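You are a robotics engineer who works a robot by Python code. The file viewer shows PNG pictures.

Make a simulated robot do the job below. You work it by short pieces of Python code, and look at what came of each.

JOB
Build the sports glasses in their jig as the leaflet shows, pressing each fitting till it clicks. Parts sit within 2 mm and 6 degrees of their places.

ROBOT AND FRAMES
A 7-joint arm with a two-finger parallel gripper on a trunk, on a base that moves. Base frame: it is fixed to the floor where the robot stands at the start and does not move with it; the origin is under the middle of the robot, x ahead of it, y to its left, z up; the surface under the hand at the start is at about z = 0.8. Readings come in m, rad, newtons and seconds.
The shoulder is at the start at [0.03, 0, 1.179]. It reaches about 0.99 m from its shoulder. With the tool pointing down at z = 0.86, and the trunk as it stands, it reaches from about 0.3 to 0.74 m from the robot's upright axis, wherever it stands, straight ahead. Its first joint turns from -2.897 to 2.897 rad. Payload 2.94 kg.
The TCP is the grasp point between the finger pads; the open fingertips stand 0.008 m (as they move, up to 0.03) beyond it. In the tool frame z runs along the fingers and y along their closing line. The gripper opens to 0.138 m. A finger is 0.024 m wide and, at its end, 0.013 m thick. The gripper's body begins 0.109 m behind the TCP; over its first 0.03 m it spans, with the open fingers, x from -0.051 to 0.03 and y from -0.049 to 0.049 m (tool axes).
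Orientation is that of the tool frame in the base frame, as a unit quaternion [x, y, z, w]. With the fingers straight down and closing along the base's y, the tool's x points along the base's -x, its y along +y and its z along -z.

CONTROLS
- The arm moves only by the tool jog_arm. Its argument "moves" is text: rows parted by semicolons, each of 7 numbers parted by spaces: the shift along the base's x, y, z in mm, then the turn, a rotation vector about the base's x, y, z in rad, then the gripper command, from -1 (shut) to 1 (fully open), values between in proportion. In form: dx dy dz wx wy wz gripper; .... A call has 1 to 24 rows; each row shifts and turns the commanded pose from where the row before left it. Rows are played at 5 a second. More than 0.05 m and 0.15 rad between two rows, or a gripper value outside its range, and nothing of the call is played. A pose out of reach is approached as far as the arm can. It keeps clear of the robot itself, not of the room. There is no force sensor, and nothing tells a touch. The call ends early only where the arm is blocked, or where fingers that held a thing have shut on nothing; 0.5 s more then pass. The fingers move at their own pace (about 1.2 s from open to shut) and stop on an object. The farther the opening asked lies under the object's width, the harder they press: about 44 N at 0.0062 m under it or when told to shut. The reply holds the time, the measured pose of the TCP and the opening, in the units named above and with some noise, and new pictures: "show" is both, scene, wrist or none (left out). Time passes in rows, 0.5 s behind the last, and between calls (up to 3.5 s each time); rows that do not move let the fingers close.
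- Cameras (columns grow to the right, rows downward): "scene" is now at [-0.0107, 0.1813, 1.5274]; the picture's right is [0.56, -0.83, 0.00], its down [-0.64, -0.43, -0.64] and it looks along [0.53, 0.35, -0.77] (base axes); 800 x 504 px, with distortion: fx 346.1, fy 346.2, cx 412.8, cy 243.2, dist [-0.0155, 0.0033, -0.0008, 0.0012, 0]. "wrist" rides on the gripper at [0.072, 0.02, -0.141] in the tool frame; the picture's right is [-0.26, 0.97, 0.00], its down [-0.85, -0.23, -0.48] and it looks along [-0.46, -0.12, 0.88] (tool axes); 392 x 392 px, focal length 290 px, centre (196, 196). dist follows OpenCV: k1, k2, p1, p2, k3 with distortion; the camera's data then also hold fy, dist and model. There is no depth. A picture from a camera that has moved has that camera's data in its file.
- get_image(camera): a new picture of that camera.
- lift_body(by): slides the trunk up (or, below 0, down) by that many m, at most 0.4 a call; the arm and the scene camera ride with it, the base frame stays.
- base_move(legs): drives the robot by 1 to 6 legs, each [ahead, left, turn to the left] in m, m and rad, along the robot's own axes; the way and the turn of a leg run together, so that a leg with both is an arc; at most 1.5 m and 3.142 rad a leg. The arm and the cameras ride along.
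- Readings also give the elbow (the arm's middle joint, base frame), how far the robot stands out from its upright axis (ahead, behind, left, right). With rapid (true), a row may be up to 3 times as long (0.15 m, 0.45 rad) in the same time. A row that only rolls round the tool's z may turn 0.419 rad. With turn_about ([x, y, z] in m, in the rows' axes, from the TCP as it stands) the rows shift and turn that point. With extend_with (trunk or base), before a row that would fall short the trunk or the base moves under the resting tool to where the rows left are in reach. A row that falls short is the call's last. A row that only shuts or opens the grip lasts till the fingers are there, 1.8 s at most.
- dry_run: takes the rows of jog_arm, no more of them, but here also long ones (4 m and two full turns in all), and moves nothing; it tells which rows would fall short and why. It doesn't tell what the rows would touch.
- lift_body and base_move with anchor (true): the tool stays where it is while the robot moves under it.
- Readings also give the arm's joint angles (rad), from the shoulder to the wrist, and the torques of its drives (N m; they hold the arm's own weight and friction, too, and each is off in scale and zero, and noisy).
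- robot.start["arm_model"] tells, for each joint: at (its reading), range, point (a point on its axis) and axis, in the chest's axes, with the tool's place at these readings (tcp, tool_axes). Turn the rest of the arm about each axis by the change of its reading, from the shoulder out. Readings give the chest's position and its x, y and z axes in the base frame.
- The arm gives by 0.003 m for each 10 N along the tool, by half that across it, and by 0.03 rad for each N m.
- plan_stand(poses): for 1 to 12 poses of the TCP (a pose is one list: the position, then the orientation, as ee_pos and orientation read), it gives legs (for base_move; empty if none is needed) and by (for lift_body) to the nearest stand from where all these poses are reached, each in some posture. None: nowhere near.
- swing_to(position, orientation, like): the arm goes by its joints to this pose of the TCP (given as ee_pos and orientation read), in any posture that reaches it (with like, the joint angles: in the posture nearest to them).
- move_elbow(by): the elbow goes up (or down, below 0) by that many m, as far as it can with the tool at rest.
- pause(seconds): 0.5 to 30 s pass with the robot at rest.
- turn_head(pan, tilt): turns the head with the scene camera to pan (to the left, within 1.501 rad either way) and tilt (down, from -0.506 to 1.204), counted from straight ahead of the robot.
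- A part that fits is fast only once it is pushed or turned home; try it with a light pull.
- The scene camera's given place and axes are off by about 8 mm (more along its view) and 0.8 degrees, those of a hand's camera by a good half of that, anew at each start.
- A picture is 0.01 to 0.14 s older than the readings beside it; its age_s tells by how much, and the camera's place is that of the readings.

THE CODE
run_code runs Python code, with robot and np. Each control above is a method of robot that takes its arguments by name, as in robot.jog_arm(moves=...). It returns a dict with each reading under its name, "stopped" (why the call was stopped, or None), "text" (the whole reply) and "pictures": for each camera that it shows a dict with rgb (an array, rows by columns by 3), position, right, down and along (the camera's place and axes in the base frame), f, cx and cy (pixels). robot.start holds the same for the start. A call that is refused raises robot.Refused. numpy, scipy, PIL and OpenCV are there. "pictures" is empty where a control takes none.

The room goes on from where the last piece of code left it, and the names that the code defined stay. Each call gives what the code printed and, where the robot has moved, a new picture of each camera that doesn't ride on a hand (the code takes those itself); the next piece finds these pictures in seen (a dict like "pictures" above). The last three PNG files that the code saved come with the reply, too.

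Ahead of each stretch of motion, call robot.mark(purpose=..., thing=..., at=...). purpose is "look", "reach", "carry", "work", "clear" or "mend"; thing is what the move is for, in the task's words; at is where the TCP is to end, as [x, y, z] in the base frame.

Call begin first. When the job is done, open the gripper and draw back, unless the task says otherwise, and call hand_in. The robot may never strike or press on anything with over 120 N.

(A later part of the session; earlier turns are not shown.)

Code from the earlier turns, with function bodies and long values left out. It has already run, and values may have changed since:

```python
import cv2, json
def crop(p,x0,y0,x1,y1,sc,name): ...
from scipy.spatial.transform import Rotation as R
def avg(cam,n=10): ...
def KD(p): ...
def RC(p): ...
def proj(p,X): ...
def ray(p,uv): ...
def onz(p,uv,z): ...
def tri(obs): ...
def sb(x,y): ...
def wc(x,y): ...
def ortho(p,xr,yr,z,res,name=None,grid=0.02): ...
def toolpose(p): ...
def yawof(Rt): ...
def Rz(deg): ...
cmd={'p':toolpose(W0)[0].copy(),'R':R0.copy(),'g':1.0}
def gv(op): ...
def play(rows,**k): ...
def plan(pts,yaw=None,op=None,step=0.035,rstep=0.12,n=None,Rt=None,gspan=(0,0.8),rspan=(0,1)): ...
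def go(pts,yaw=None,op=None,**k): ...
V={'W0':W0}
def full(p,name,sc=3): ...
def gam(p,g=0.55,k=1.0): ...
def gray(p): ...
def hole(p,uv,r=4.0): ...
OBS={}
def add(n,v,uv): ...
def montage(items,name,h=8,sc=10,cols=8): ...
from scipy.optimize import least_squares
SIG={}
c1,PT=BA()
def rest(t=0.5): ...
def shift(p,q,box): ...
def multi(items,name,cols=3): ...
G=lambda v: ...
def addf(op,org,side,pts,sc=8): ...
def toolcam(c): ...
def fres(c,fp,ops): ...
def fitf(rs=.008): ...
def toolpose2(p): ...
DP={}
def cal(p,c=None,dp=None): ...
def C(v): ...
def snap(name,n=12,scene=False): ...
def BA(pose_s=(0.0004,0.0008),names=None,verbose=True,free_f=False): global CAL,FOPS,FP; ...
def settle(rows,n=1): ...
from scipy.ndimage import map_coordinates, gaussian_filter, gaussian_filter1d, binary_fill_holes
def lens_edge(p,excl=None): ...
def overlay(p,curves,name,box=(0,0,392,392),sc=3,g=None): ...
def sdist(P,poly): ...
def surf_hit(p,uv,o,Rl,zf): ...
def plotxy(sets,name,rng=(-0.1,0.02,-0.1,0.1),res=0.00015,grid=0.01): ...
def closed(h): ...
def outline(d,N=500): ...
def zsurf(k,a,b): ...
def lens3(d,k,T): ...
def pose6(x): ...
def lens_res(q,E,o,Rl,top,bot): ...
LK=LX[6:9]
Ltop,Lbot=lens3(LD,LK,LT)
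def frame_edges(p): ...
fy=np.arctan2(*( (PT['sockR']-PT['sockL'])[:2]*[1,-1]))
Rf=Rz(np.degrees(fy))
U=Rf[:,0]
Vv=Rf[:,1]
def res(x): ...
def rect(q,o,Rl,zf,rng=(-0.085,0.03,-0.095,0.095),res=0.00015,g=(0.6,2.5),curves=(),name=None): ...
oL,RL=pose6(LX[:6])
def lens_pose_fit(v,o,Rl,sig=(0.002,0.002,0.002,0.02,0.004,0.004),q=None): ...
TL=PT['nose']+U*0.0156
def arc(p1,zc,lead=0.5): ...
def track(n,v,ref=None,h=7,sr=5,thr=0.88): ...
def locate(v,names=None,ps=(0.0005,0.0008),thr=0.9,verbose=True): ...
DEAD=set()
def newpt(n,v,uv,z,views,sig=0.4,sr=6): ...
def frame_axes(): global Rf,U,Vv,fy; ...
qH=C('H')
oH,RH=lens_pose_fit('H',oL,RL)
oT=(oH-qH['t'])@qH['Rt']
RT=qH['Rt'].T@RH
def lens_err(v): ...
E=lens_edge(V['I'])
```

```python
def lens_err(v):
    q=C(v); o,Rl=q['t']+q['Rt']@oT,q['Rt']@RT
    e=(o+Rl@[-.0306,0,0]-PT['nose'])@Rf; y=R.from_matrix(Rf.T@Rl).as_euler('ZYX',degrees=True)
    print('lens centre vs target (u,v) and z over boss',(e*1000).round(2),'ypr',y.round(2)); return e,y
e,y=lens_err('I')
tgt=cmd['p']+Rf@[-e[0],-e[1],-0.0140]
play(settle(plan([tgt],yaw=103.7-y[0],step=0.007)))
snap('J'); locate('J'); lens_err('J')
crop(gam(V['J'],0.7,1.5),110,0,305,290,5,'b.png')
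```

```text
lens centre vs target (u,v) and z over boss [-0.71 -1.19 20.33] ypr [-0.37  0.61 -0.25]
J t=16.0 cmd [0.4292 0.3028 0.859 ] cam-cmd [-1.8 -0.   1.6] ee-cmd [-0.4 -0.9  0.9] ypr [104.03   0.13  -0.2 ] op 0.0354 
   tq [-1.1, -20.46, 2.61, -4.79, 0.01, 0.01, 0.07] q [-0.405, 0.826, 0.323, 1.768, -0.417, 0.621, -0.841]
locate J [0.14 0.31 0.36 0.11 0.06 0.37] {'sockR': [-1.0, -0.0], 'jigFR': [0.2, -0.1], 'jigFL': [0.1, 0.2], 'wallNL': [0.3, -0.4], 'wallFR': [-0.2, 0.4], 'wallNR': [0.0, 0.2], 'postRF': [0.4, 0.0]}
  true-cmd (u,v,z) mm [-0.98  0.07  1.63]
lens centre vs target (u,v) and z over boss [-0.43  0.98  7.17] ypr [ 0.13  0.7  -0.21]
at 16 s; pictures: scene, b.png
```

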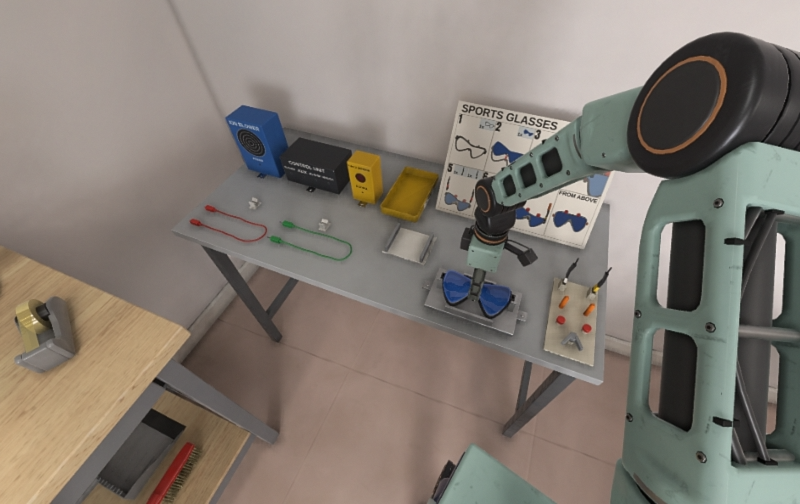

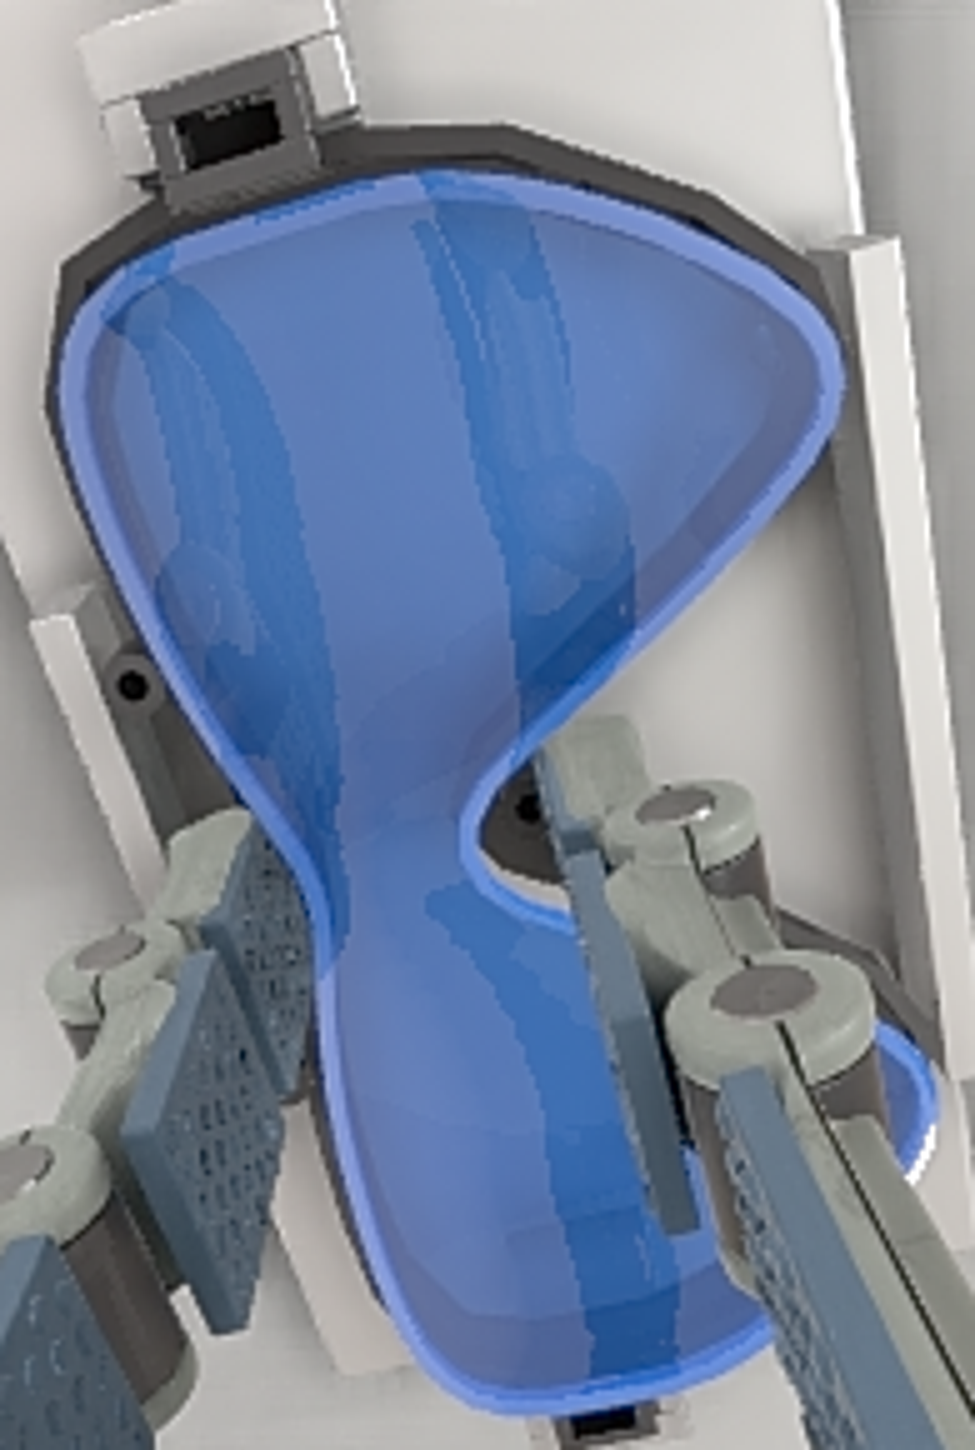

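```python
_track=track
def track(n,v,ref=None,h=7,sr=5,thr=0.88):
    if n in('pinL','pinR','nose'): return _track(n,v,ref,4,sr,thr)
    return _track(n,v,ref,h,sr,thr)
locate('J'); e,y=lens_err('J')
tgt=cmd['p']+Rf@[-e[0]*.9,-e[1]*.8,-0.0045]
play(settle(plan([tgt],n=2)))
snap('K'); locate('K'); lens_err('K')
crop(gam(V['K'],0.7,1.5),110,0,305,290,5,'b.png')
```

```text
locate J [0.16 0.32 0.42 0.06 0.12 0.61] {'pinR': [0.1, 0.1], 'sockR': [-1.0, -0.0], 'jigFR': [0.3, -0.1], 'jigFL': [0.1, 0.1], 'wallNL': [0.2, -0.5], 'wallFR': [-0.1, 0.3], 'wallNR': [0.1, 0.2]}
  true-cmd (u,v,z) mm [-0.97  0.08  1.68]
lens centre vs target (u,v) and z over boss [-0.42  0.98  7.23] ypr [ 0.14  0.71 -0.21]
K t=16.6 cmd [0.4298 0.3022 0.8545] cam-cmd [-1.1 -0.9  3.8] ee-cmd [-0.6  0.9  2.5] ypr [104.06   0.25  -0.28] op 0.0354 
   tq [-0.62, -17.23, 2.15, -4.9, 0.02, -0.18, 0.0] q [-0.403, 0.831, 0.323, 1.763, -0.419, 0.62, -0.843]
locate K [-0.01 -0.28  0.62 -0.2   0.12  0.34] {'pinR': [0.1, 0.1], 'sockR': [-0.8, 0.0], 'sockL': [0.1, -0.1], 'jigFR': [0.2, -0.6], 'wallNL': [0.4, -0.2], 'wallFR': [-0.3, 0.2], 'wallNR': [0.2, 0.4]}
  true-cmd (u,v,z) mm [-0.88 -0.08  3.78]
lens centre vs target (u,v) and z over boss [-0.02 -0.    4.87] ypr [ 0.16  0.84 -0.28]
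at 17 s; pictures: scene, b.png
```

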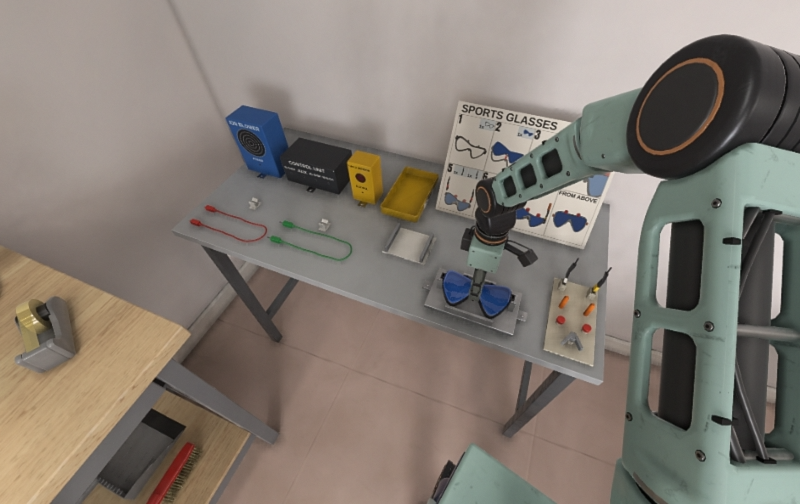

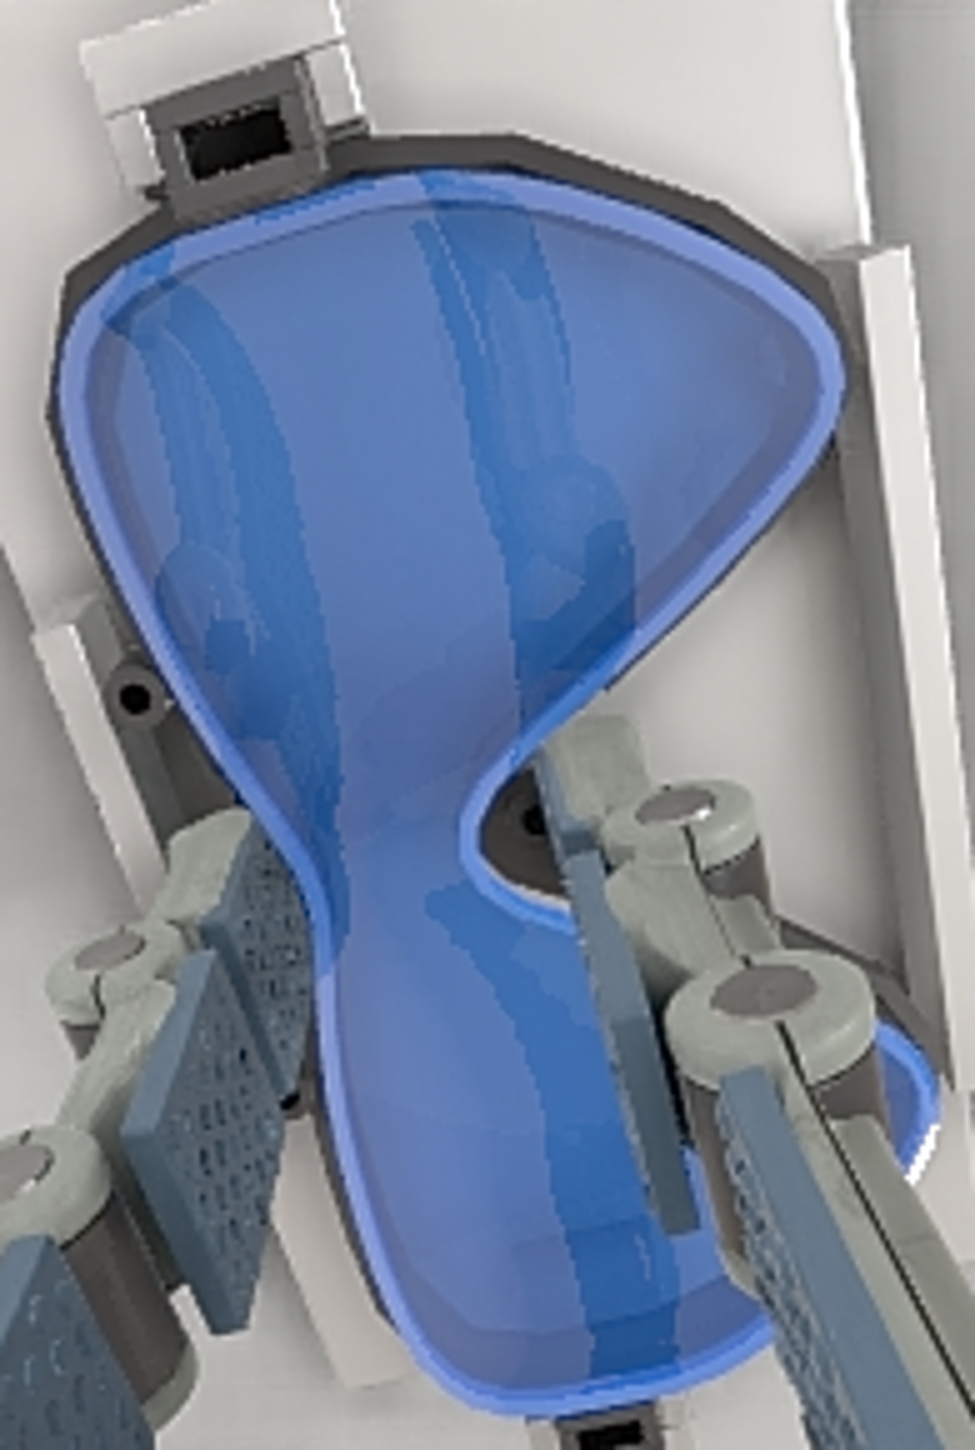

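```python
play([[0,0,1.5,0,0,0,gv(0.035)],[0,0,0,0,0,0,gv(0.041)]])
snap('L',scene=True); locate('L')
crop(gam(V['L'],0.7,1.5),110,0,305,290,5,'b.png')
```

```text
L t=17.6 cmd [0.4298 0.3022 0.856 ] cam-cmd [-0.4 -1.   3.3] ee-cmd [-0.6  0.8  0.7] ypr [104.06   0.04   0.03] op 0.041 
   tq [-0.87, -18.23, 2.74, -3.91, 0.14, 0.06, 0.04] q [-0.403, 0.829, 0.323, 1.77, -0.421, 0.613, -0.841]
locate L [-0.07 -0.3   0.32 -0.1   0.28  0.07] {'pinL': [-0.1, 0.1], 'pinR': [-0.0, 0.0], 'sockR': [-0.6, 0.1], 'sockL': [-0.5, -0.2], 'jigFR': [0.3, -0.8], 'jigFL': [1.1, 0.4], 'wallNL': [0.8, -0.5], 'wallFR': [0.3, 0.1], 'wallNR': [0.8, 0.2]}
  true-cmd (u,v,z) mm [-0.6  -0.22  2.35]
at 18 s; pictures: scene, b.png
```

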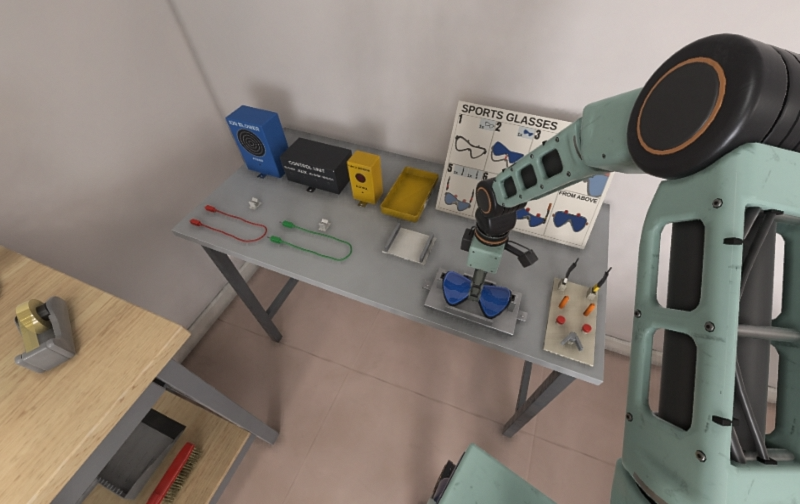

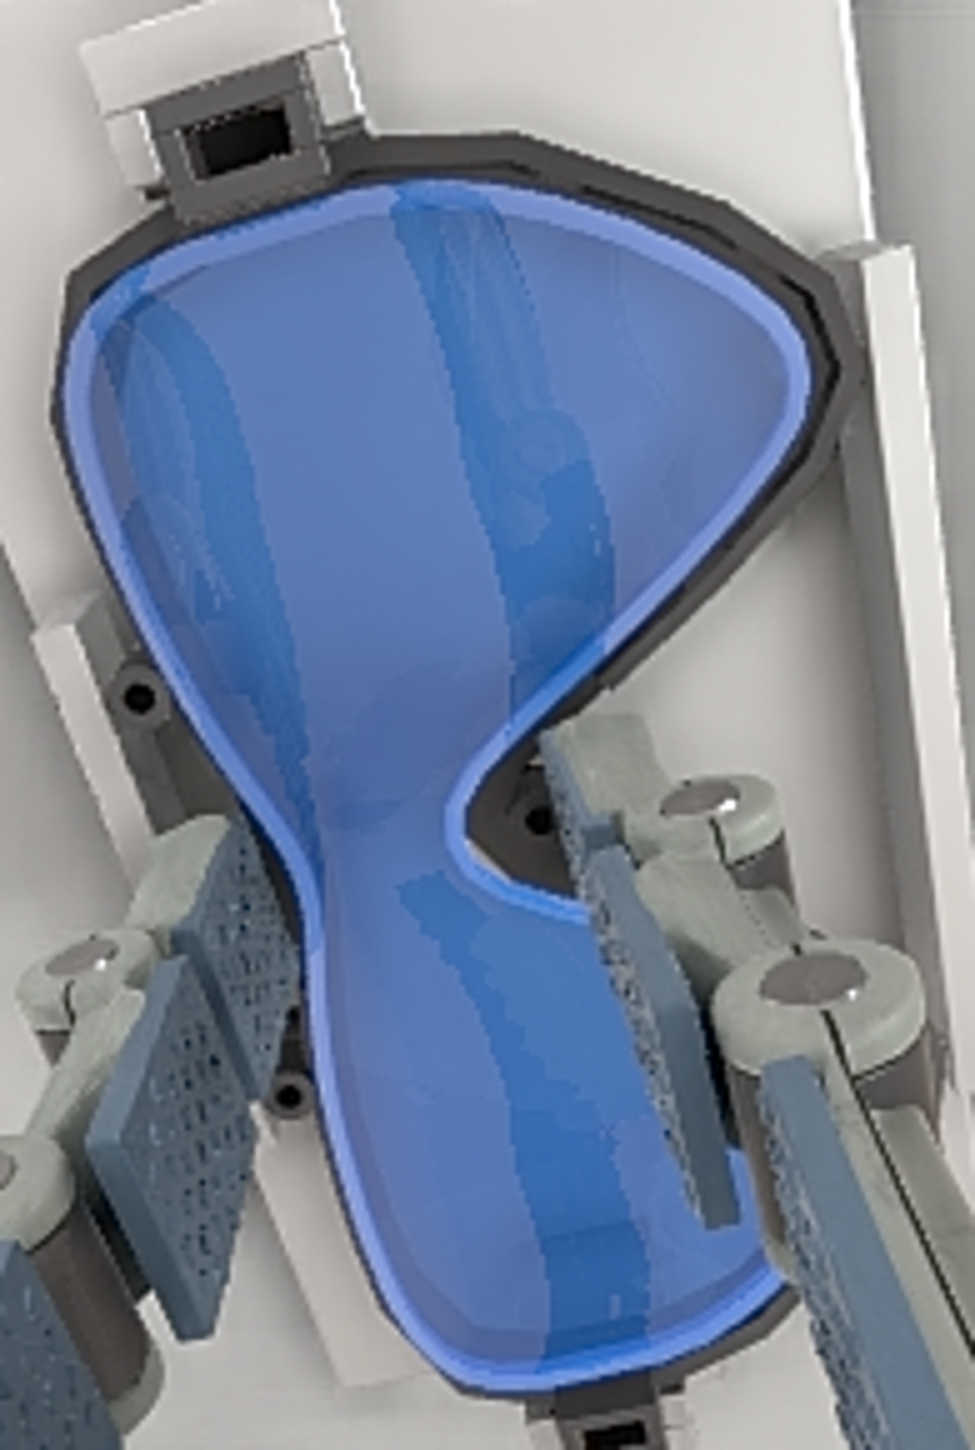

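```python
def lens_edge2(v,o,Rl,rng=4):
    q=C(v); a=V[v]['rgb']; c=proj(q,o+Ltop@Rl.T); t=np.roll(c,-1,0)-np.roll(c,1,0); t/=np.linalg.norm(t,axis=1,keepdims=True)
    ar=np.sum(c[:,0]*np.roll(c[:,1],-1)-c[:,1]*np.roll(c[:,0],-1)); n=np.c_[t[:,1],-t[:,0]]*np.sign(ar)
    smp=lambda im,P:map_coordinates(im,[P[...,1],P[...,0]],order=3,mode='nearest')
    s=np.arange(-rng,rng+.01,.1); P=c[:,None]+s[None,:,None]*n[:,None]
    gr=-np.gradient(smp(a[...,2],P),axis=1); k=gr.argmax(1); E=c+s[k][:,None]*n
    ok=(gr.max(1)>2)&(smp(a[...,2],E+2*n)<58)&(smp(a[...,2]-a[...,1],E-2*n)>28)&(k>1)&(k<len(s)-2)
    return E[ok]
def lens_seat(v,name=None):
    q=C(v); o=PT['nose']+Rf@[.0306,0,-.002]; Rl=Rf; x=np.zeros(6)
    for it in range(2):
        E=lens_edge2(v,o+Rl@x[:3],Rl@R.from_euler('ZYX',x[3:]).as_matrix(),5-2*it)
        res=lambda x:np.r_[lens_res(q,E,o+Rl@x[:3],Rl@R.from_euler('ZYX',x[3:]).as_matrix(),Ltop,Lbot)/.5,x/np.array([.004]*3+[.06]*3)]
        s=least_squares(res,x,loss='soft_l1',x_scale=1e-3); s=least_squares(res,s.x,loss='cauchy',x_scale=1e-3); x=s.x
    print('lens',v,len(E),'brow centre vs nominal',(x[:3]*1000).round(2),'ypr',np.degrees(x[3:]).round(2),'med',np.median(abs(s.fun)).round(2))
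    if name: overlay(V[v],[(E,'red','.'),(proj(q,o+Ltop@Rl.T),'yellow','l')],name,(110,0,305,290),5,(0.7,1.5))
    return x
lens_seat('L','a.png')
rect(C('L'),PT['nose']+Rf@[.0306,0,-.001],Rf,lambda a,b:zsurf(LK,a,np.clip(b,-.08,.08)),name='b.png')
```

```text
lens L 350 brow centre vs nominal [2.2  0.43 1.19] ypr [ 0.07 -1.74  0.02] med 0.24
at 18 s; pictures: a.png, b.png
```

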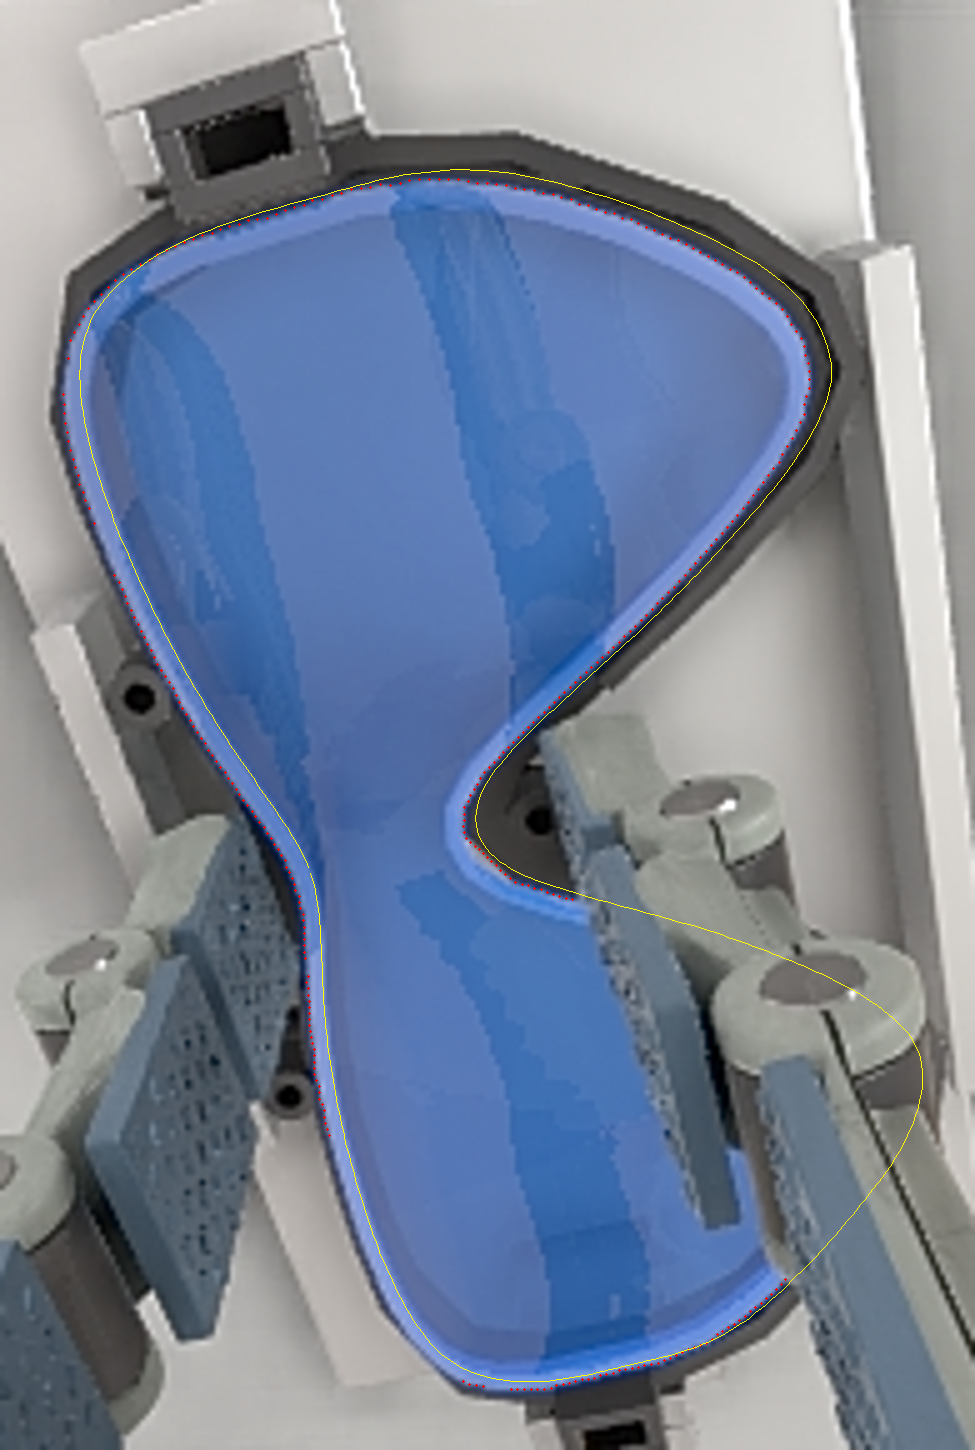

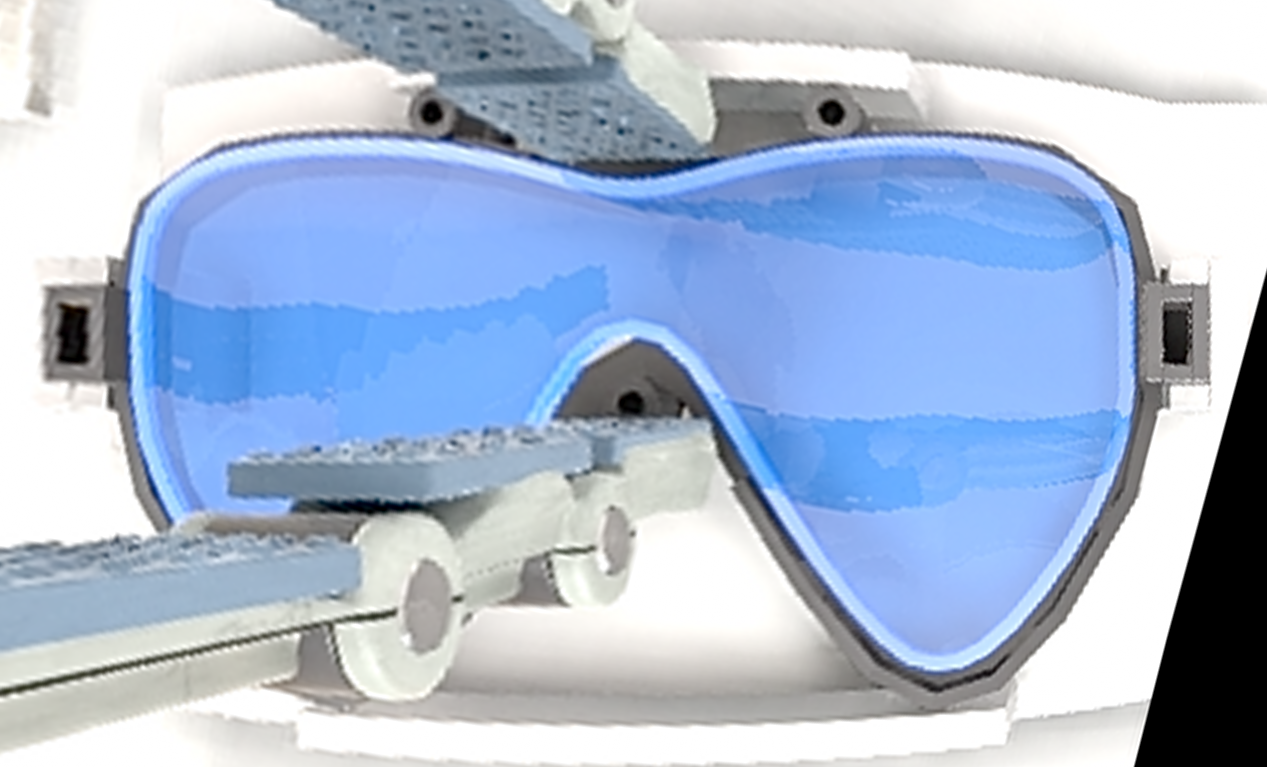

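```python
def row(du=0,dv=0,dz=0,op=None,w=(0,0,0)):
    d=Rf@np.array([du,dv,dz],float); return [d[0],d[1],d[2],*w,cmd['g'] if op is None else gv(op)]
robot.mark(purpose='mend',thing='lens',at=(cmd['p']+Rf@[-.003,0,-.0015]).tolist())
play([row(-0.8,0,-1.3),row(-1.1,0,-0.2),row(-1.1,0,0)])
snap('M'); locate('M'); lens_seat('M','a.png')
```

```text
M t=18.5 cmd [0.4268 0.3015 0.8545] cam-cmd [-0.8  0.1  3. ] ee-cmd [-0.6 -0.7  1.6] ypr [104.07   0.11  -0.03] op 0.0417 
   tq [-0.92, -17.86, 2.03, -3.85, -0.05, -0.16, 0.06] q [-0.403, 0.827, 0.321, 1.777, -0.421, 0.606, -0.84]
locate M [ 0.34 -0.06  0.53  0.04  0.   -0.48] {'nose': [-0.1, 0.2], 'pinL': [-0.3, -0.2], 'pinR': [-0.3, 0.2], 'sockL': [-0.2, -0.1], 'jigFR': [0.3, -0.6], 'jigFL': [0.7, 0.9], 'wallNL': [0.2, -0.3], 'wallFR': [-0.2, 0.3], 'wallNR': [0.3, -0.0], 'postRF': [0.7, -0.0]}
  true-cmd (u,v,z) mm [-0.43 -0.26  2.8 ]
lens M 403 brow centre vs nominal [ 0.24  0.27 -1.34] ypr [ 0.1   0.22 -0.23] med 0.22
at 18 s; pictures: scene, a.png
```

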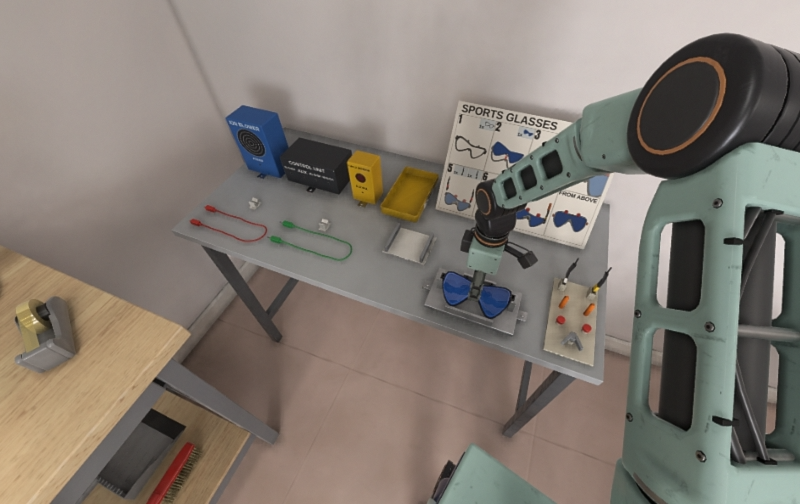

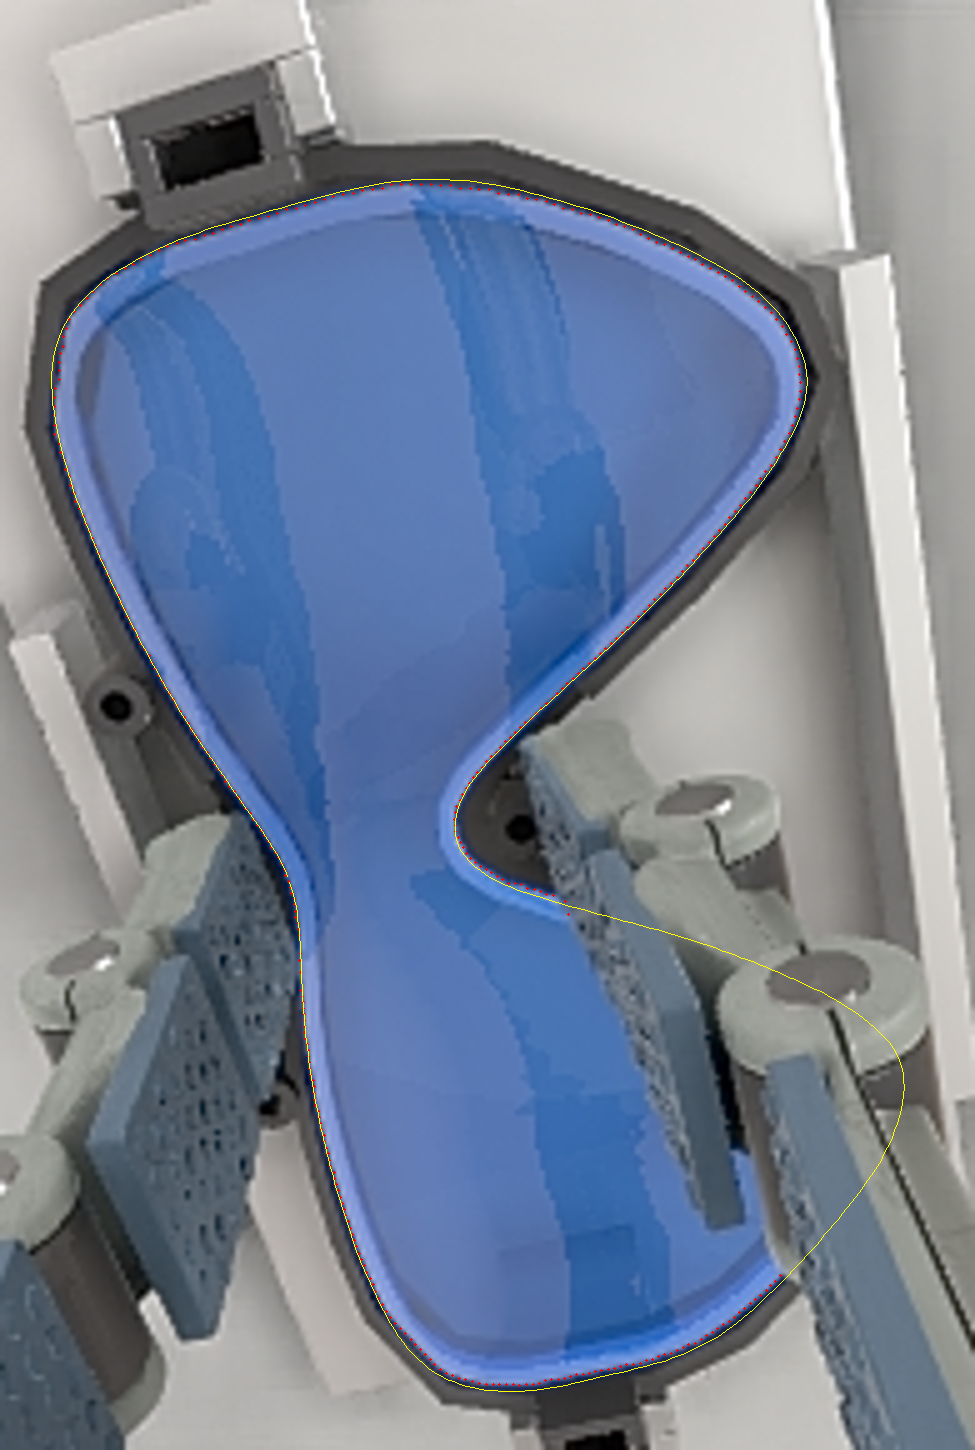

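```python
pp=PT['nose']+U*0.0215; pp[2]=0.8495
robot.mark(purpose='work',thing='lens',at=pp.tolist())
d=(pp-cmd['p'])@Rf*1000
play([row(0,0,5),row(d[0]*.5,d[1]*.5,3,op=0.02),row(d[0]*.5,d[1]*.5,0,op=0.0),row(0,0,-2,op=0),row(0,0,-4,op=0),row(0,0,-4,op=0),row(0,0,d[2]+2,op=0)])
snap('N'); locate('N'); lens_seat('N','a.png')
def blob(p,uv,f,r=14,frac=0.5):
    sc=8; x0=int(uv[0])-r; y0=int(uv[1])-r
    a=np.pad(f(p['rgb']),40,mode='edge')[y0+40:y0+41+2*r,x0+40:x0+41+2*r]; Gm=cv2.resize(a,None,fx=sc,fy=sc,interpolation=cv2.INTER_CUBIC)
    c=Gm[r*sc+4,r*sc+4]; bg=np.median(np.r_[Gm[0],Gm[-1],Gm[:,0],Gm[:,-1]]); m=Gm>bg+(c-bg)*frac
    n,l=cv2.connectedComponents(m.astype(np.uint8)); m=binary_fill_holes(l==l[r*sc+4,r*sc+4])
    cs,_=cv2.findContours(m.astype(np.uint8),cv2.RETR_EXTERNAL,cv2.CHAIN_APPROX_NONE)
    return (cs[0][::4,0]+.5)/sc-.5+[x0,y0]
redf=lambda a:-a[...,1]
for n,dd in {'redL':{'W0':(610,496),'A':(325,453),'B':(64,121)},'redR':{'W0':(514,545),'A':(184,451)}}.items():
    ob=[]
    for v,xy in dd.items():
        c=blob(V[v],wc(*xy),redf,18); ob.append((C(v),(c.max(0)+c.min(0))/2)); print(n,v,c.max(0)-c.min(0))
    print(n,*tri(ob))
for n,a,b in [('templeW',(302,830),(735,760)),('tipL',(322,585),(654,588)),('tipR',(178,584),(556,636)),('tipLb',(350,540),(650,553)),('tipRb',(220,539),(559,598))]:
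    print(n,*tri([(C('A'),wc(*a)),(C('W0'),wc(*b))]))
```

```text
N t=20.0 cmd [0.4345 0.303  0.8495] cam-cmd [ 0.1 -0.5  3.9] ee-cmd [ 0.4 -0.6  2.9] ypr [103.99   0.12   0.09] op 0.0 
   tq [-1.19, -16.97, 1.91, -4.6, -0.1, -0.29, 0.06] q [-0.4, 0.85, 0.321, 1.745, -0.422, 0.616, -0.848]
locate N [-0.79 -0.19  0.15  0.01 -0.17  0.32] {'pinR': [-0.6, 0.4], 'sockR': [0.1, -0.2], 'jigFR': [0.2, 0.1], 'jigNL': [-0.1, -0.3], 'wallNL': [0.7, -0.3], 'wallFR': [-0.0, 0.2], 'wallNR': [-0.0, 0.0]}
  true-cmd (u,v,z) mm [-0.71 -0.58  3.56]
lens N 364 brow centre vs nominal [-0.03  0.46 -1.73] ypr [0.33 0.08 0.01] med 0.39
redL W0 [12.    12.875]
redL A [17.125 16.625]
redL B [31.    26.625]
redL [0.4734 0.1102 0.8136] [array([ 0. , -0.1]), array([-0. , -0.2]), array([-0.4,  0.4])]
redR W0 [11.5  12.75]
redR A [19.25  15.875]
redR [0.4878 0.0556 0.8107] [array([0. , 0.1]), array([-0. , -0.1])]
templeW [0.5689 0.1393 0.9173] [array([0. , 0.1]), array([-0.1, -0.1])]
tipL [0.5146 0.1208 0.8453] [array([-0. , -0.2]), array([0.1, 0.1])]
tipR [0.5288 0.0664 0.8439] [array([-0. , -0.3]), array([0.1, 0.2])]
tipLb [0.5181 0.1206 0.7986] [array([0. , 0.1]), array([-0. , -0.1])]
tipRb [0.5324 0.0653 0.7969] [array([-0., -0.]), array([0., 0.])]
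at 20 s; pictures: scene, a.png
```

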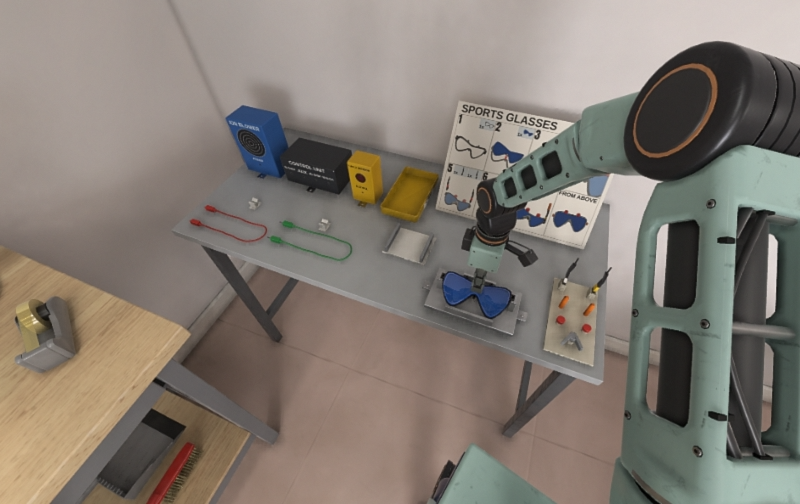

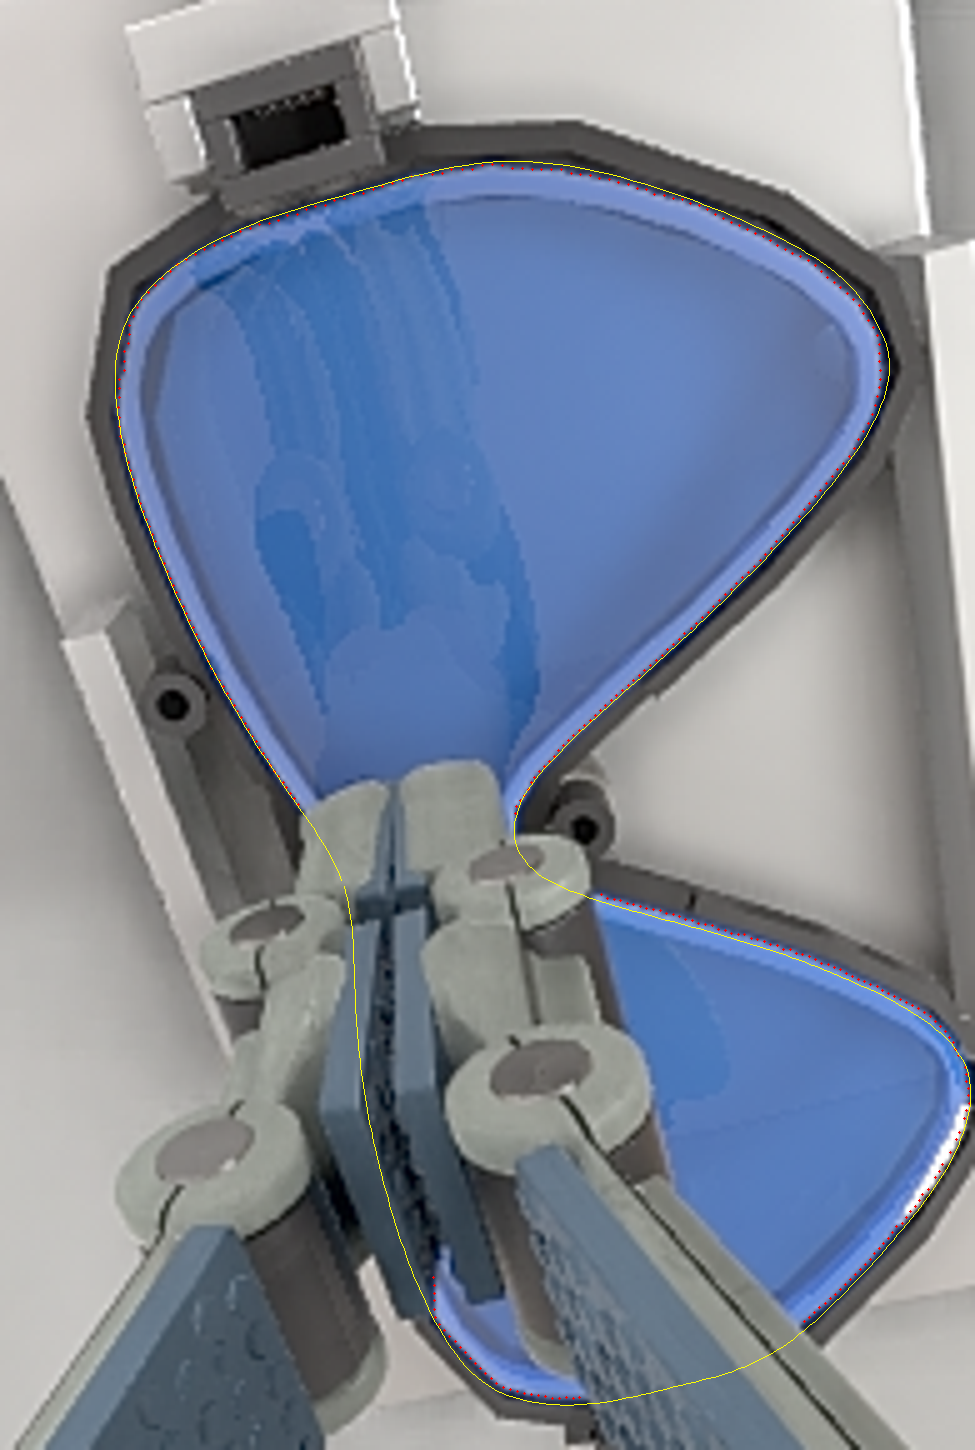

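```python
play([row(0,0,-2),row(0,0,-2)])
snap('O'); locate('O'); lens_seat('O')
robot.mark(purpose='reach',thing='red pin',at=[0.4734,0.1102,0.846])
p0=cmd['p'].copy()
play(settle(plan([[p0[0],p0[1],0.875],[p0[0]+.005,p0[1]-.025,0.900],[0.460,0.18,0.908],[0.4734,0.1102,0.897]],yaw=103.6,op=0.030,step=0.035,gspan=(0.25,0.8))))
snap('P',scene=True); full(V['P'],'a.png')
```

```text
O t=20.6 cmd [0.4345 0.303  0.8455] cam-cmd [-0.1 -1.3  6.9] ee-cmd [ 0.4 -0.6  6.7] ypr [103.92   0.01  -0.01] op 0.0 
   tq [-1.83, -12.95, 2.55, -3.31, 0.15, -0.76, 0.12] q [-0.403, 0.852, 0.319, 1.745, -0.424, 0.616, -0.845]
locate O [-0.73  0.26  0.47  0.14 -0.18  0.28] {'pinR': [-0.8, 0.5], 'sockR': [0.2, -0.3], 'jigFR': [0.1, 0.2], 'jigNL': [-0.0, -0.2], 'wallNL': [0.8, -0.2], 'wallFR': [-0.1, 0.2], 'wallNR': [-0.2, 0.1]}
  true-cmd (u,v,z) mm [-0.75 -0.5   7.26]
lens O 366 brow centre vs nominal [-0.03  0.46 -1.85] ypr [ 0.25  0.08 -0.06] med 0.4
P t=23.0 cmd [0.4734 0.1102 0.897 ] cam-cmd [-2.8  0.1  0.8] ee-cmd [-1.  -0.1  0.6] ypr [103.81  -0.1    0.44] op 0.0303 
   tq [-1.55, -17.29, 2.06, -4.45, -0.03, 0.0, 0.11] q [0.058, 0.668, 0.368, 1.951, -0.401, 0.59, -1.237]
at 23 s; pictures: scene, a.png
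```

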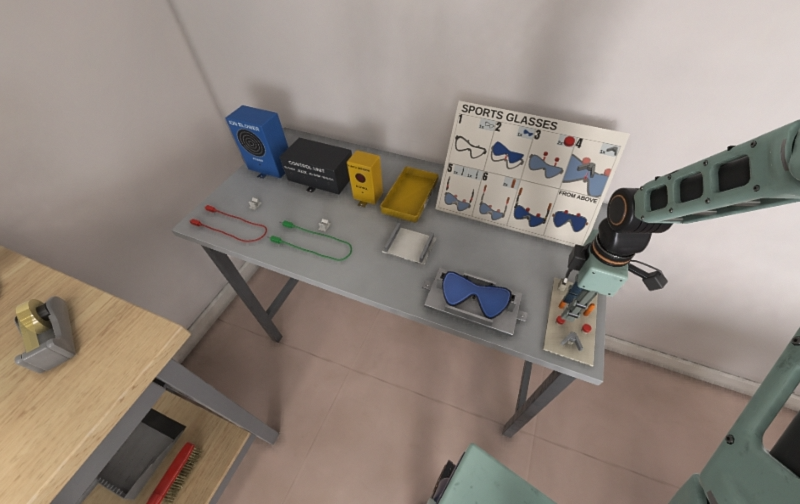

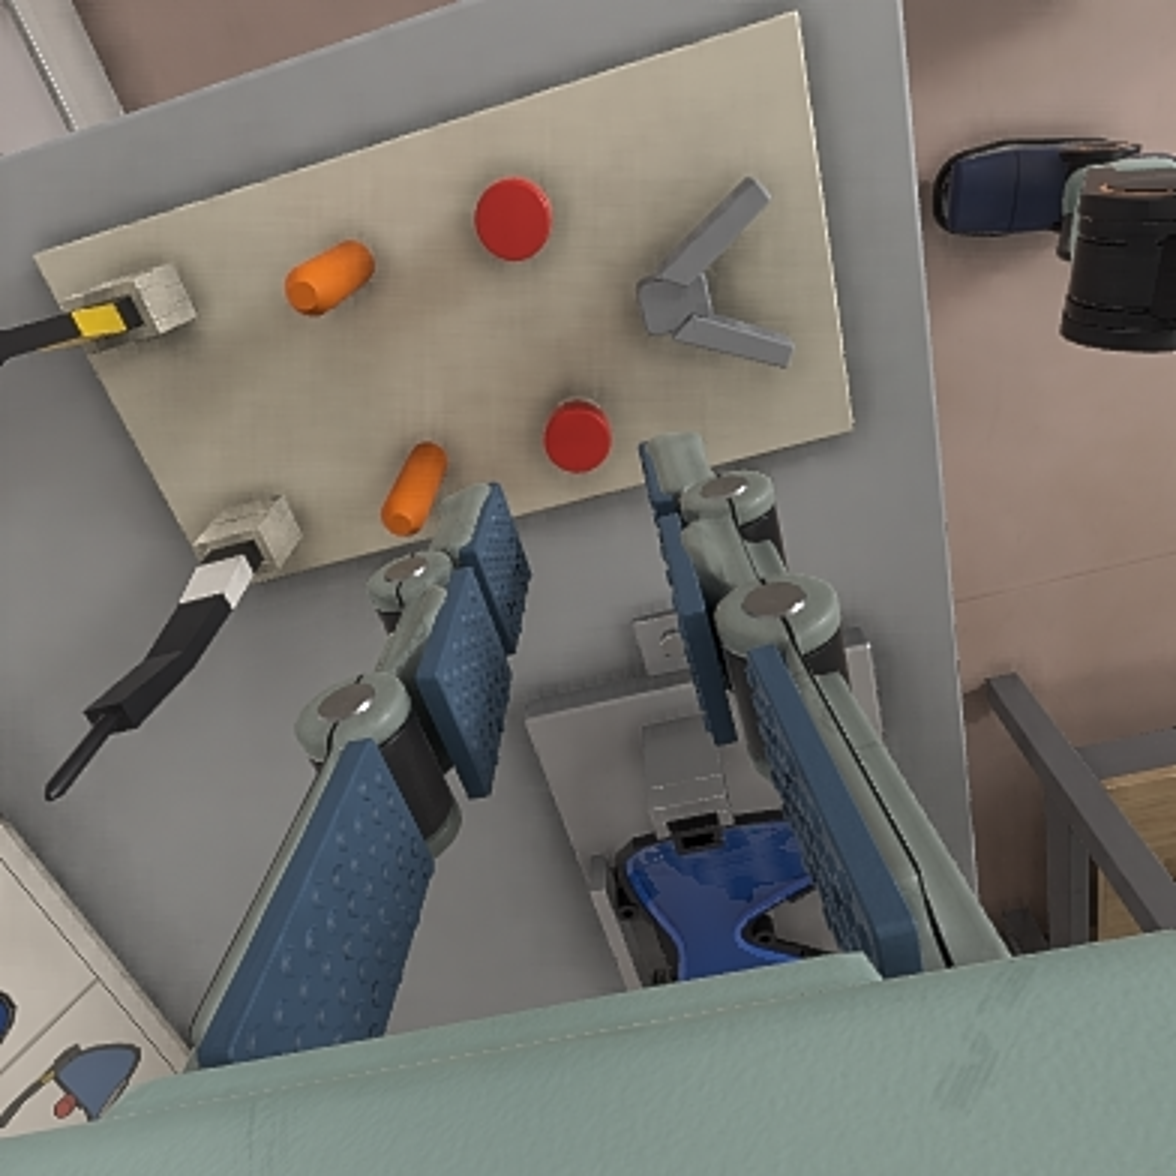

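```python
G=lambda v:gam(V[v],0.8,1.4)
multi([(G('P'),(150,50,270,165),6),(G('A'),(45,92,125,165),8),(G('W0'),(148,128,218,192),9),(G('B'),(0,15,60,105),7)],'a.png',2)
multi([(G('P'),(0,70,160,280),6)],'b.png',1)
crop(gam(V['P'],0.8,1.5),130,120,270,240,9,'c.png')
locate('P',thr=.85)
```

```text
locate P [-0.51 -0.11  0.3   0.05  0.15  0.06] {'jigNR': [0.1, 0.8], 'trayNL': [0.0, -0.5]}
  true-cmd (u,v,z) mm [-2.39  0.47  0.99]
at 23 s; pictures: a.png, b.png, c.png
```

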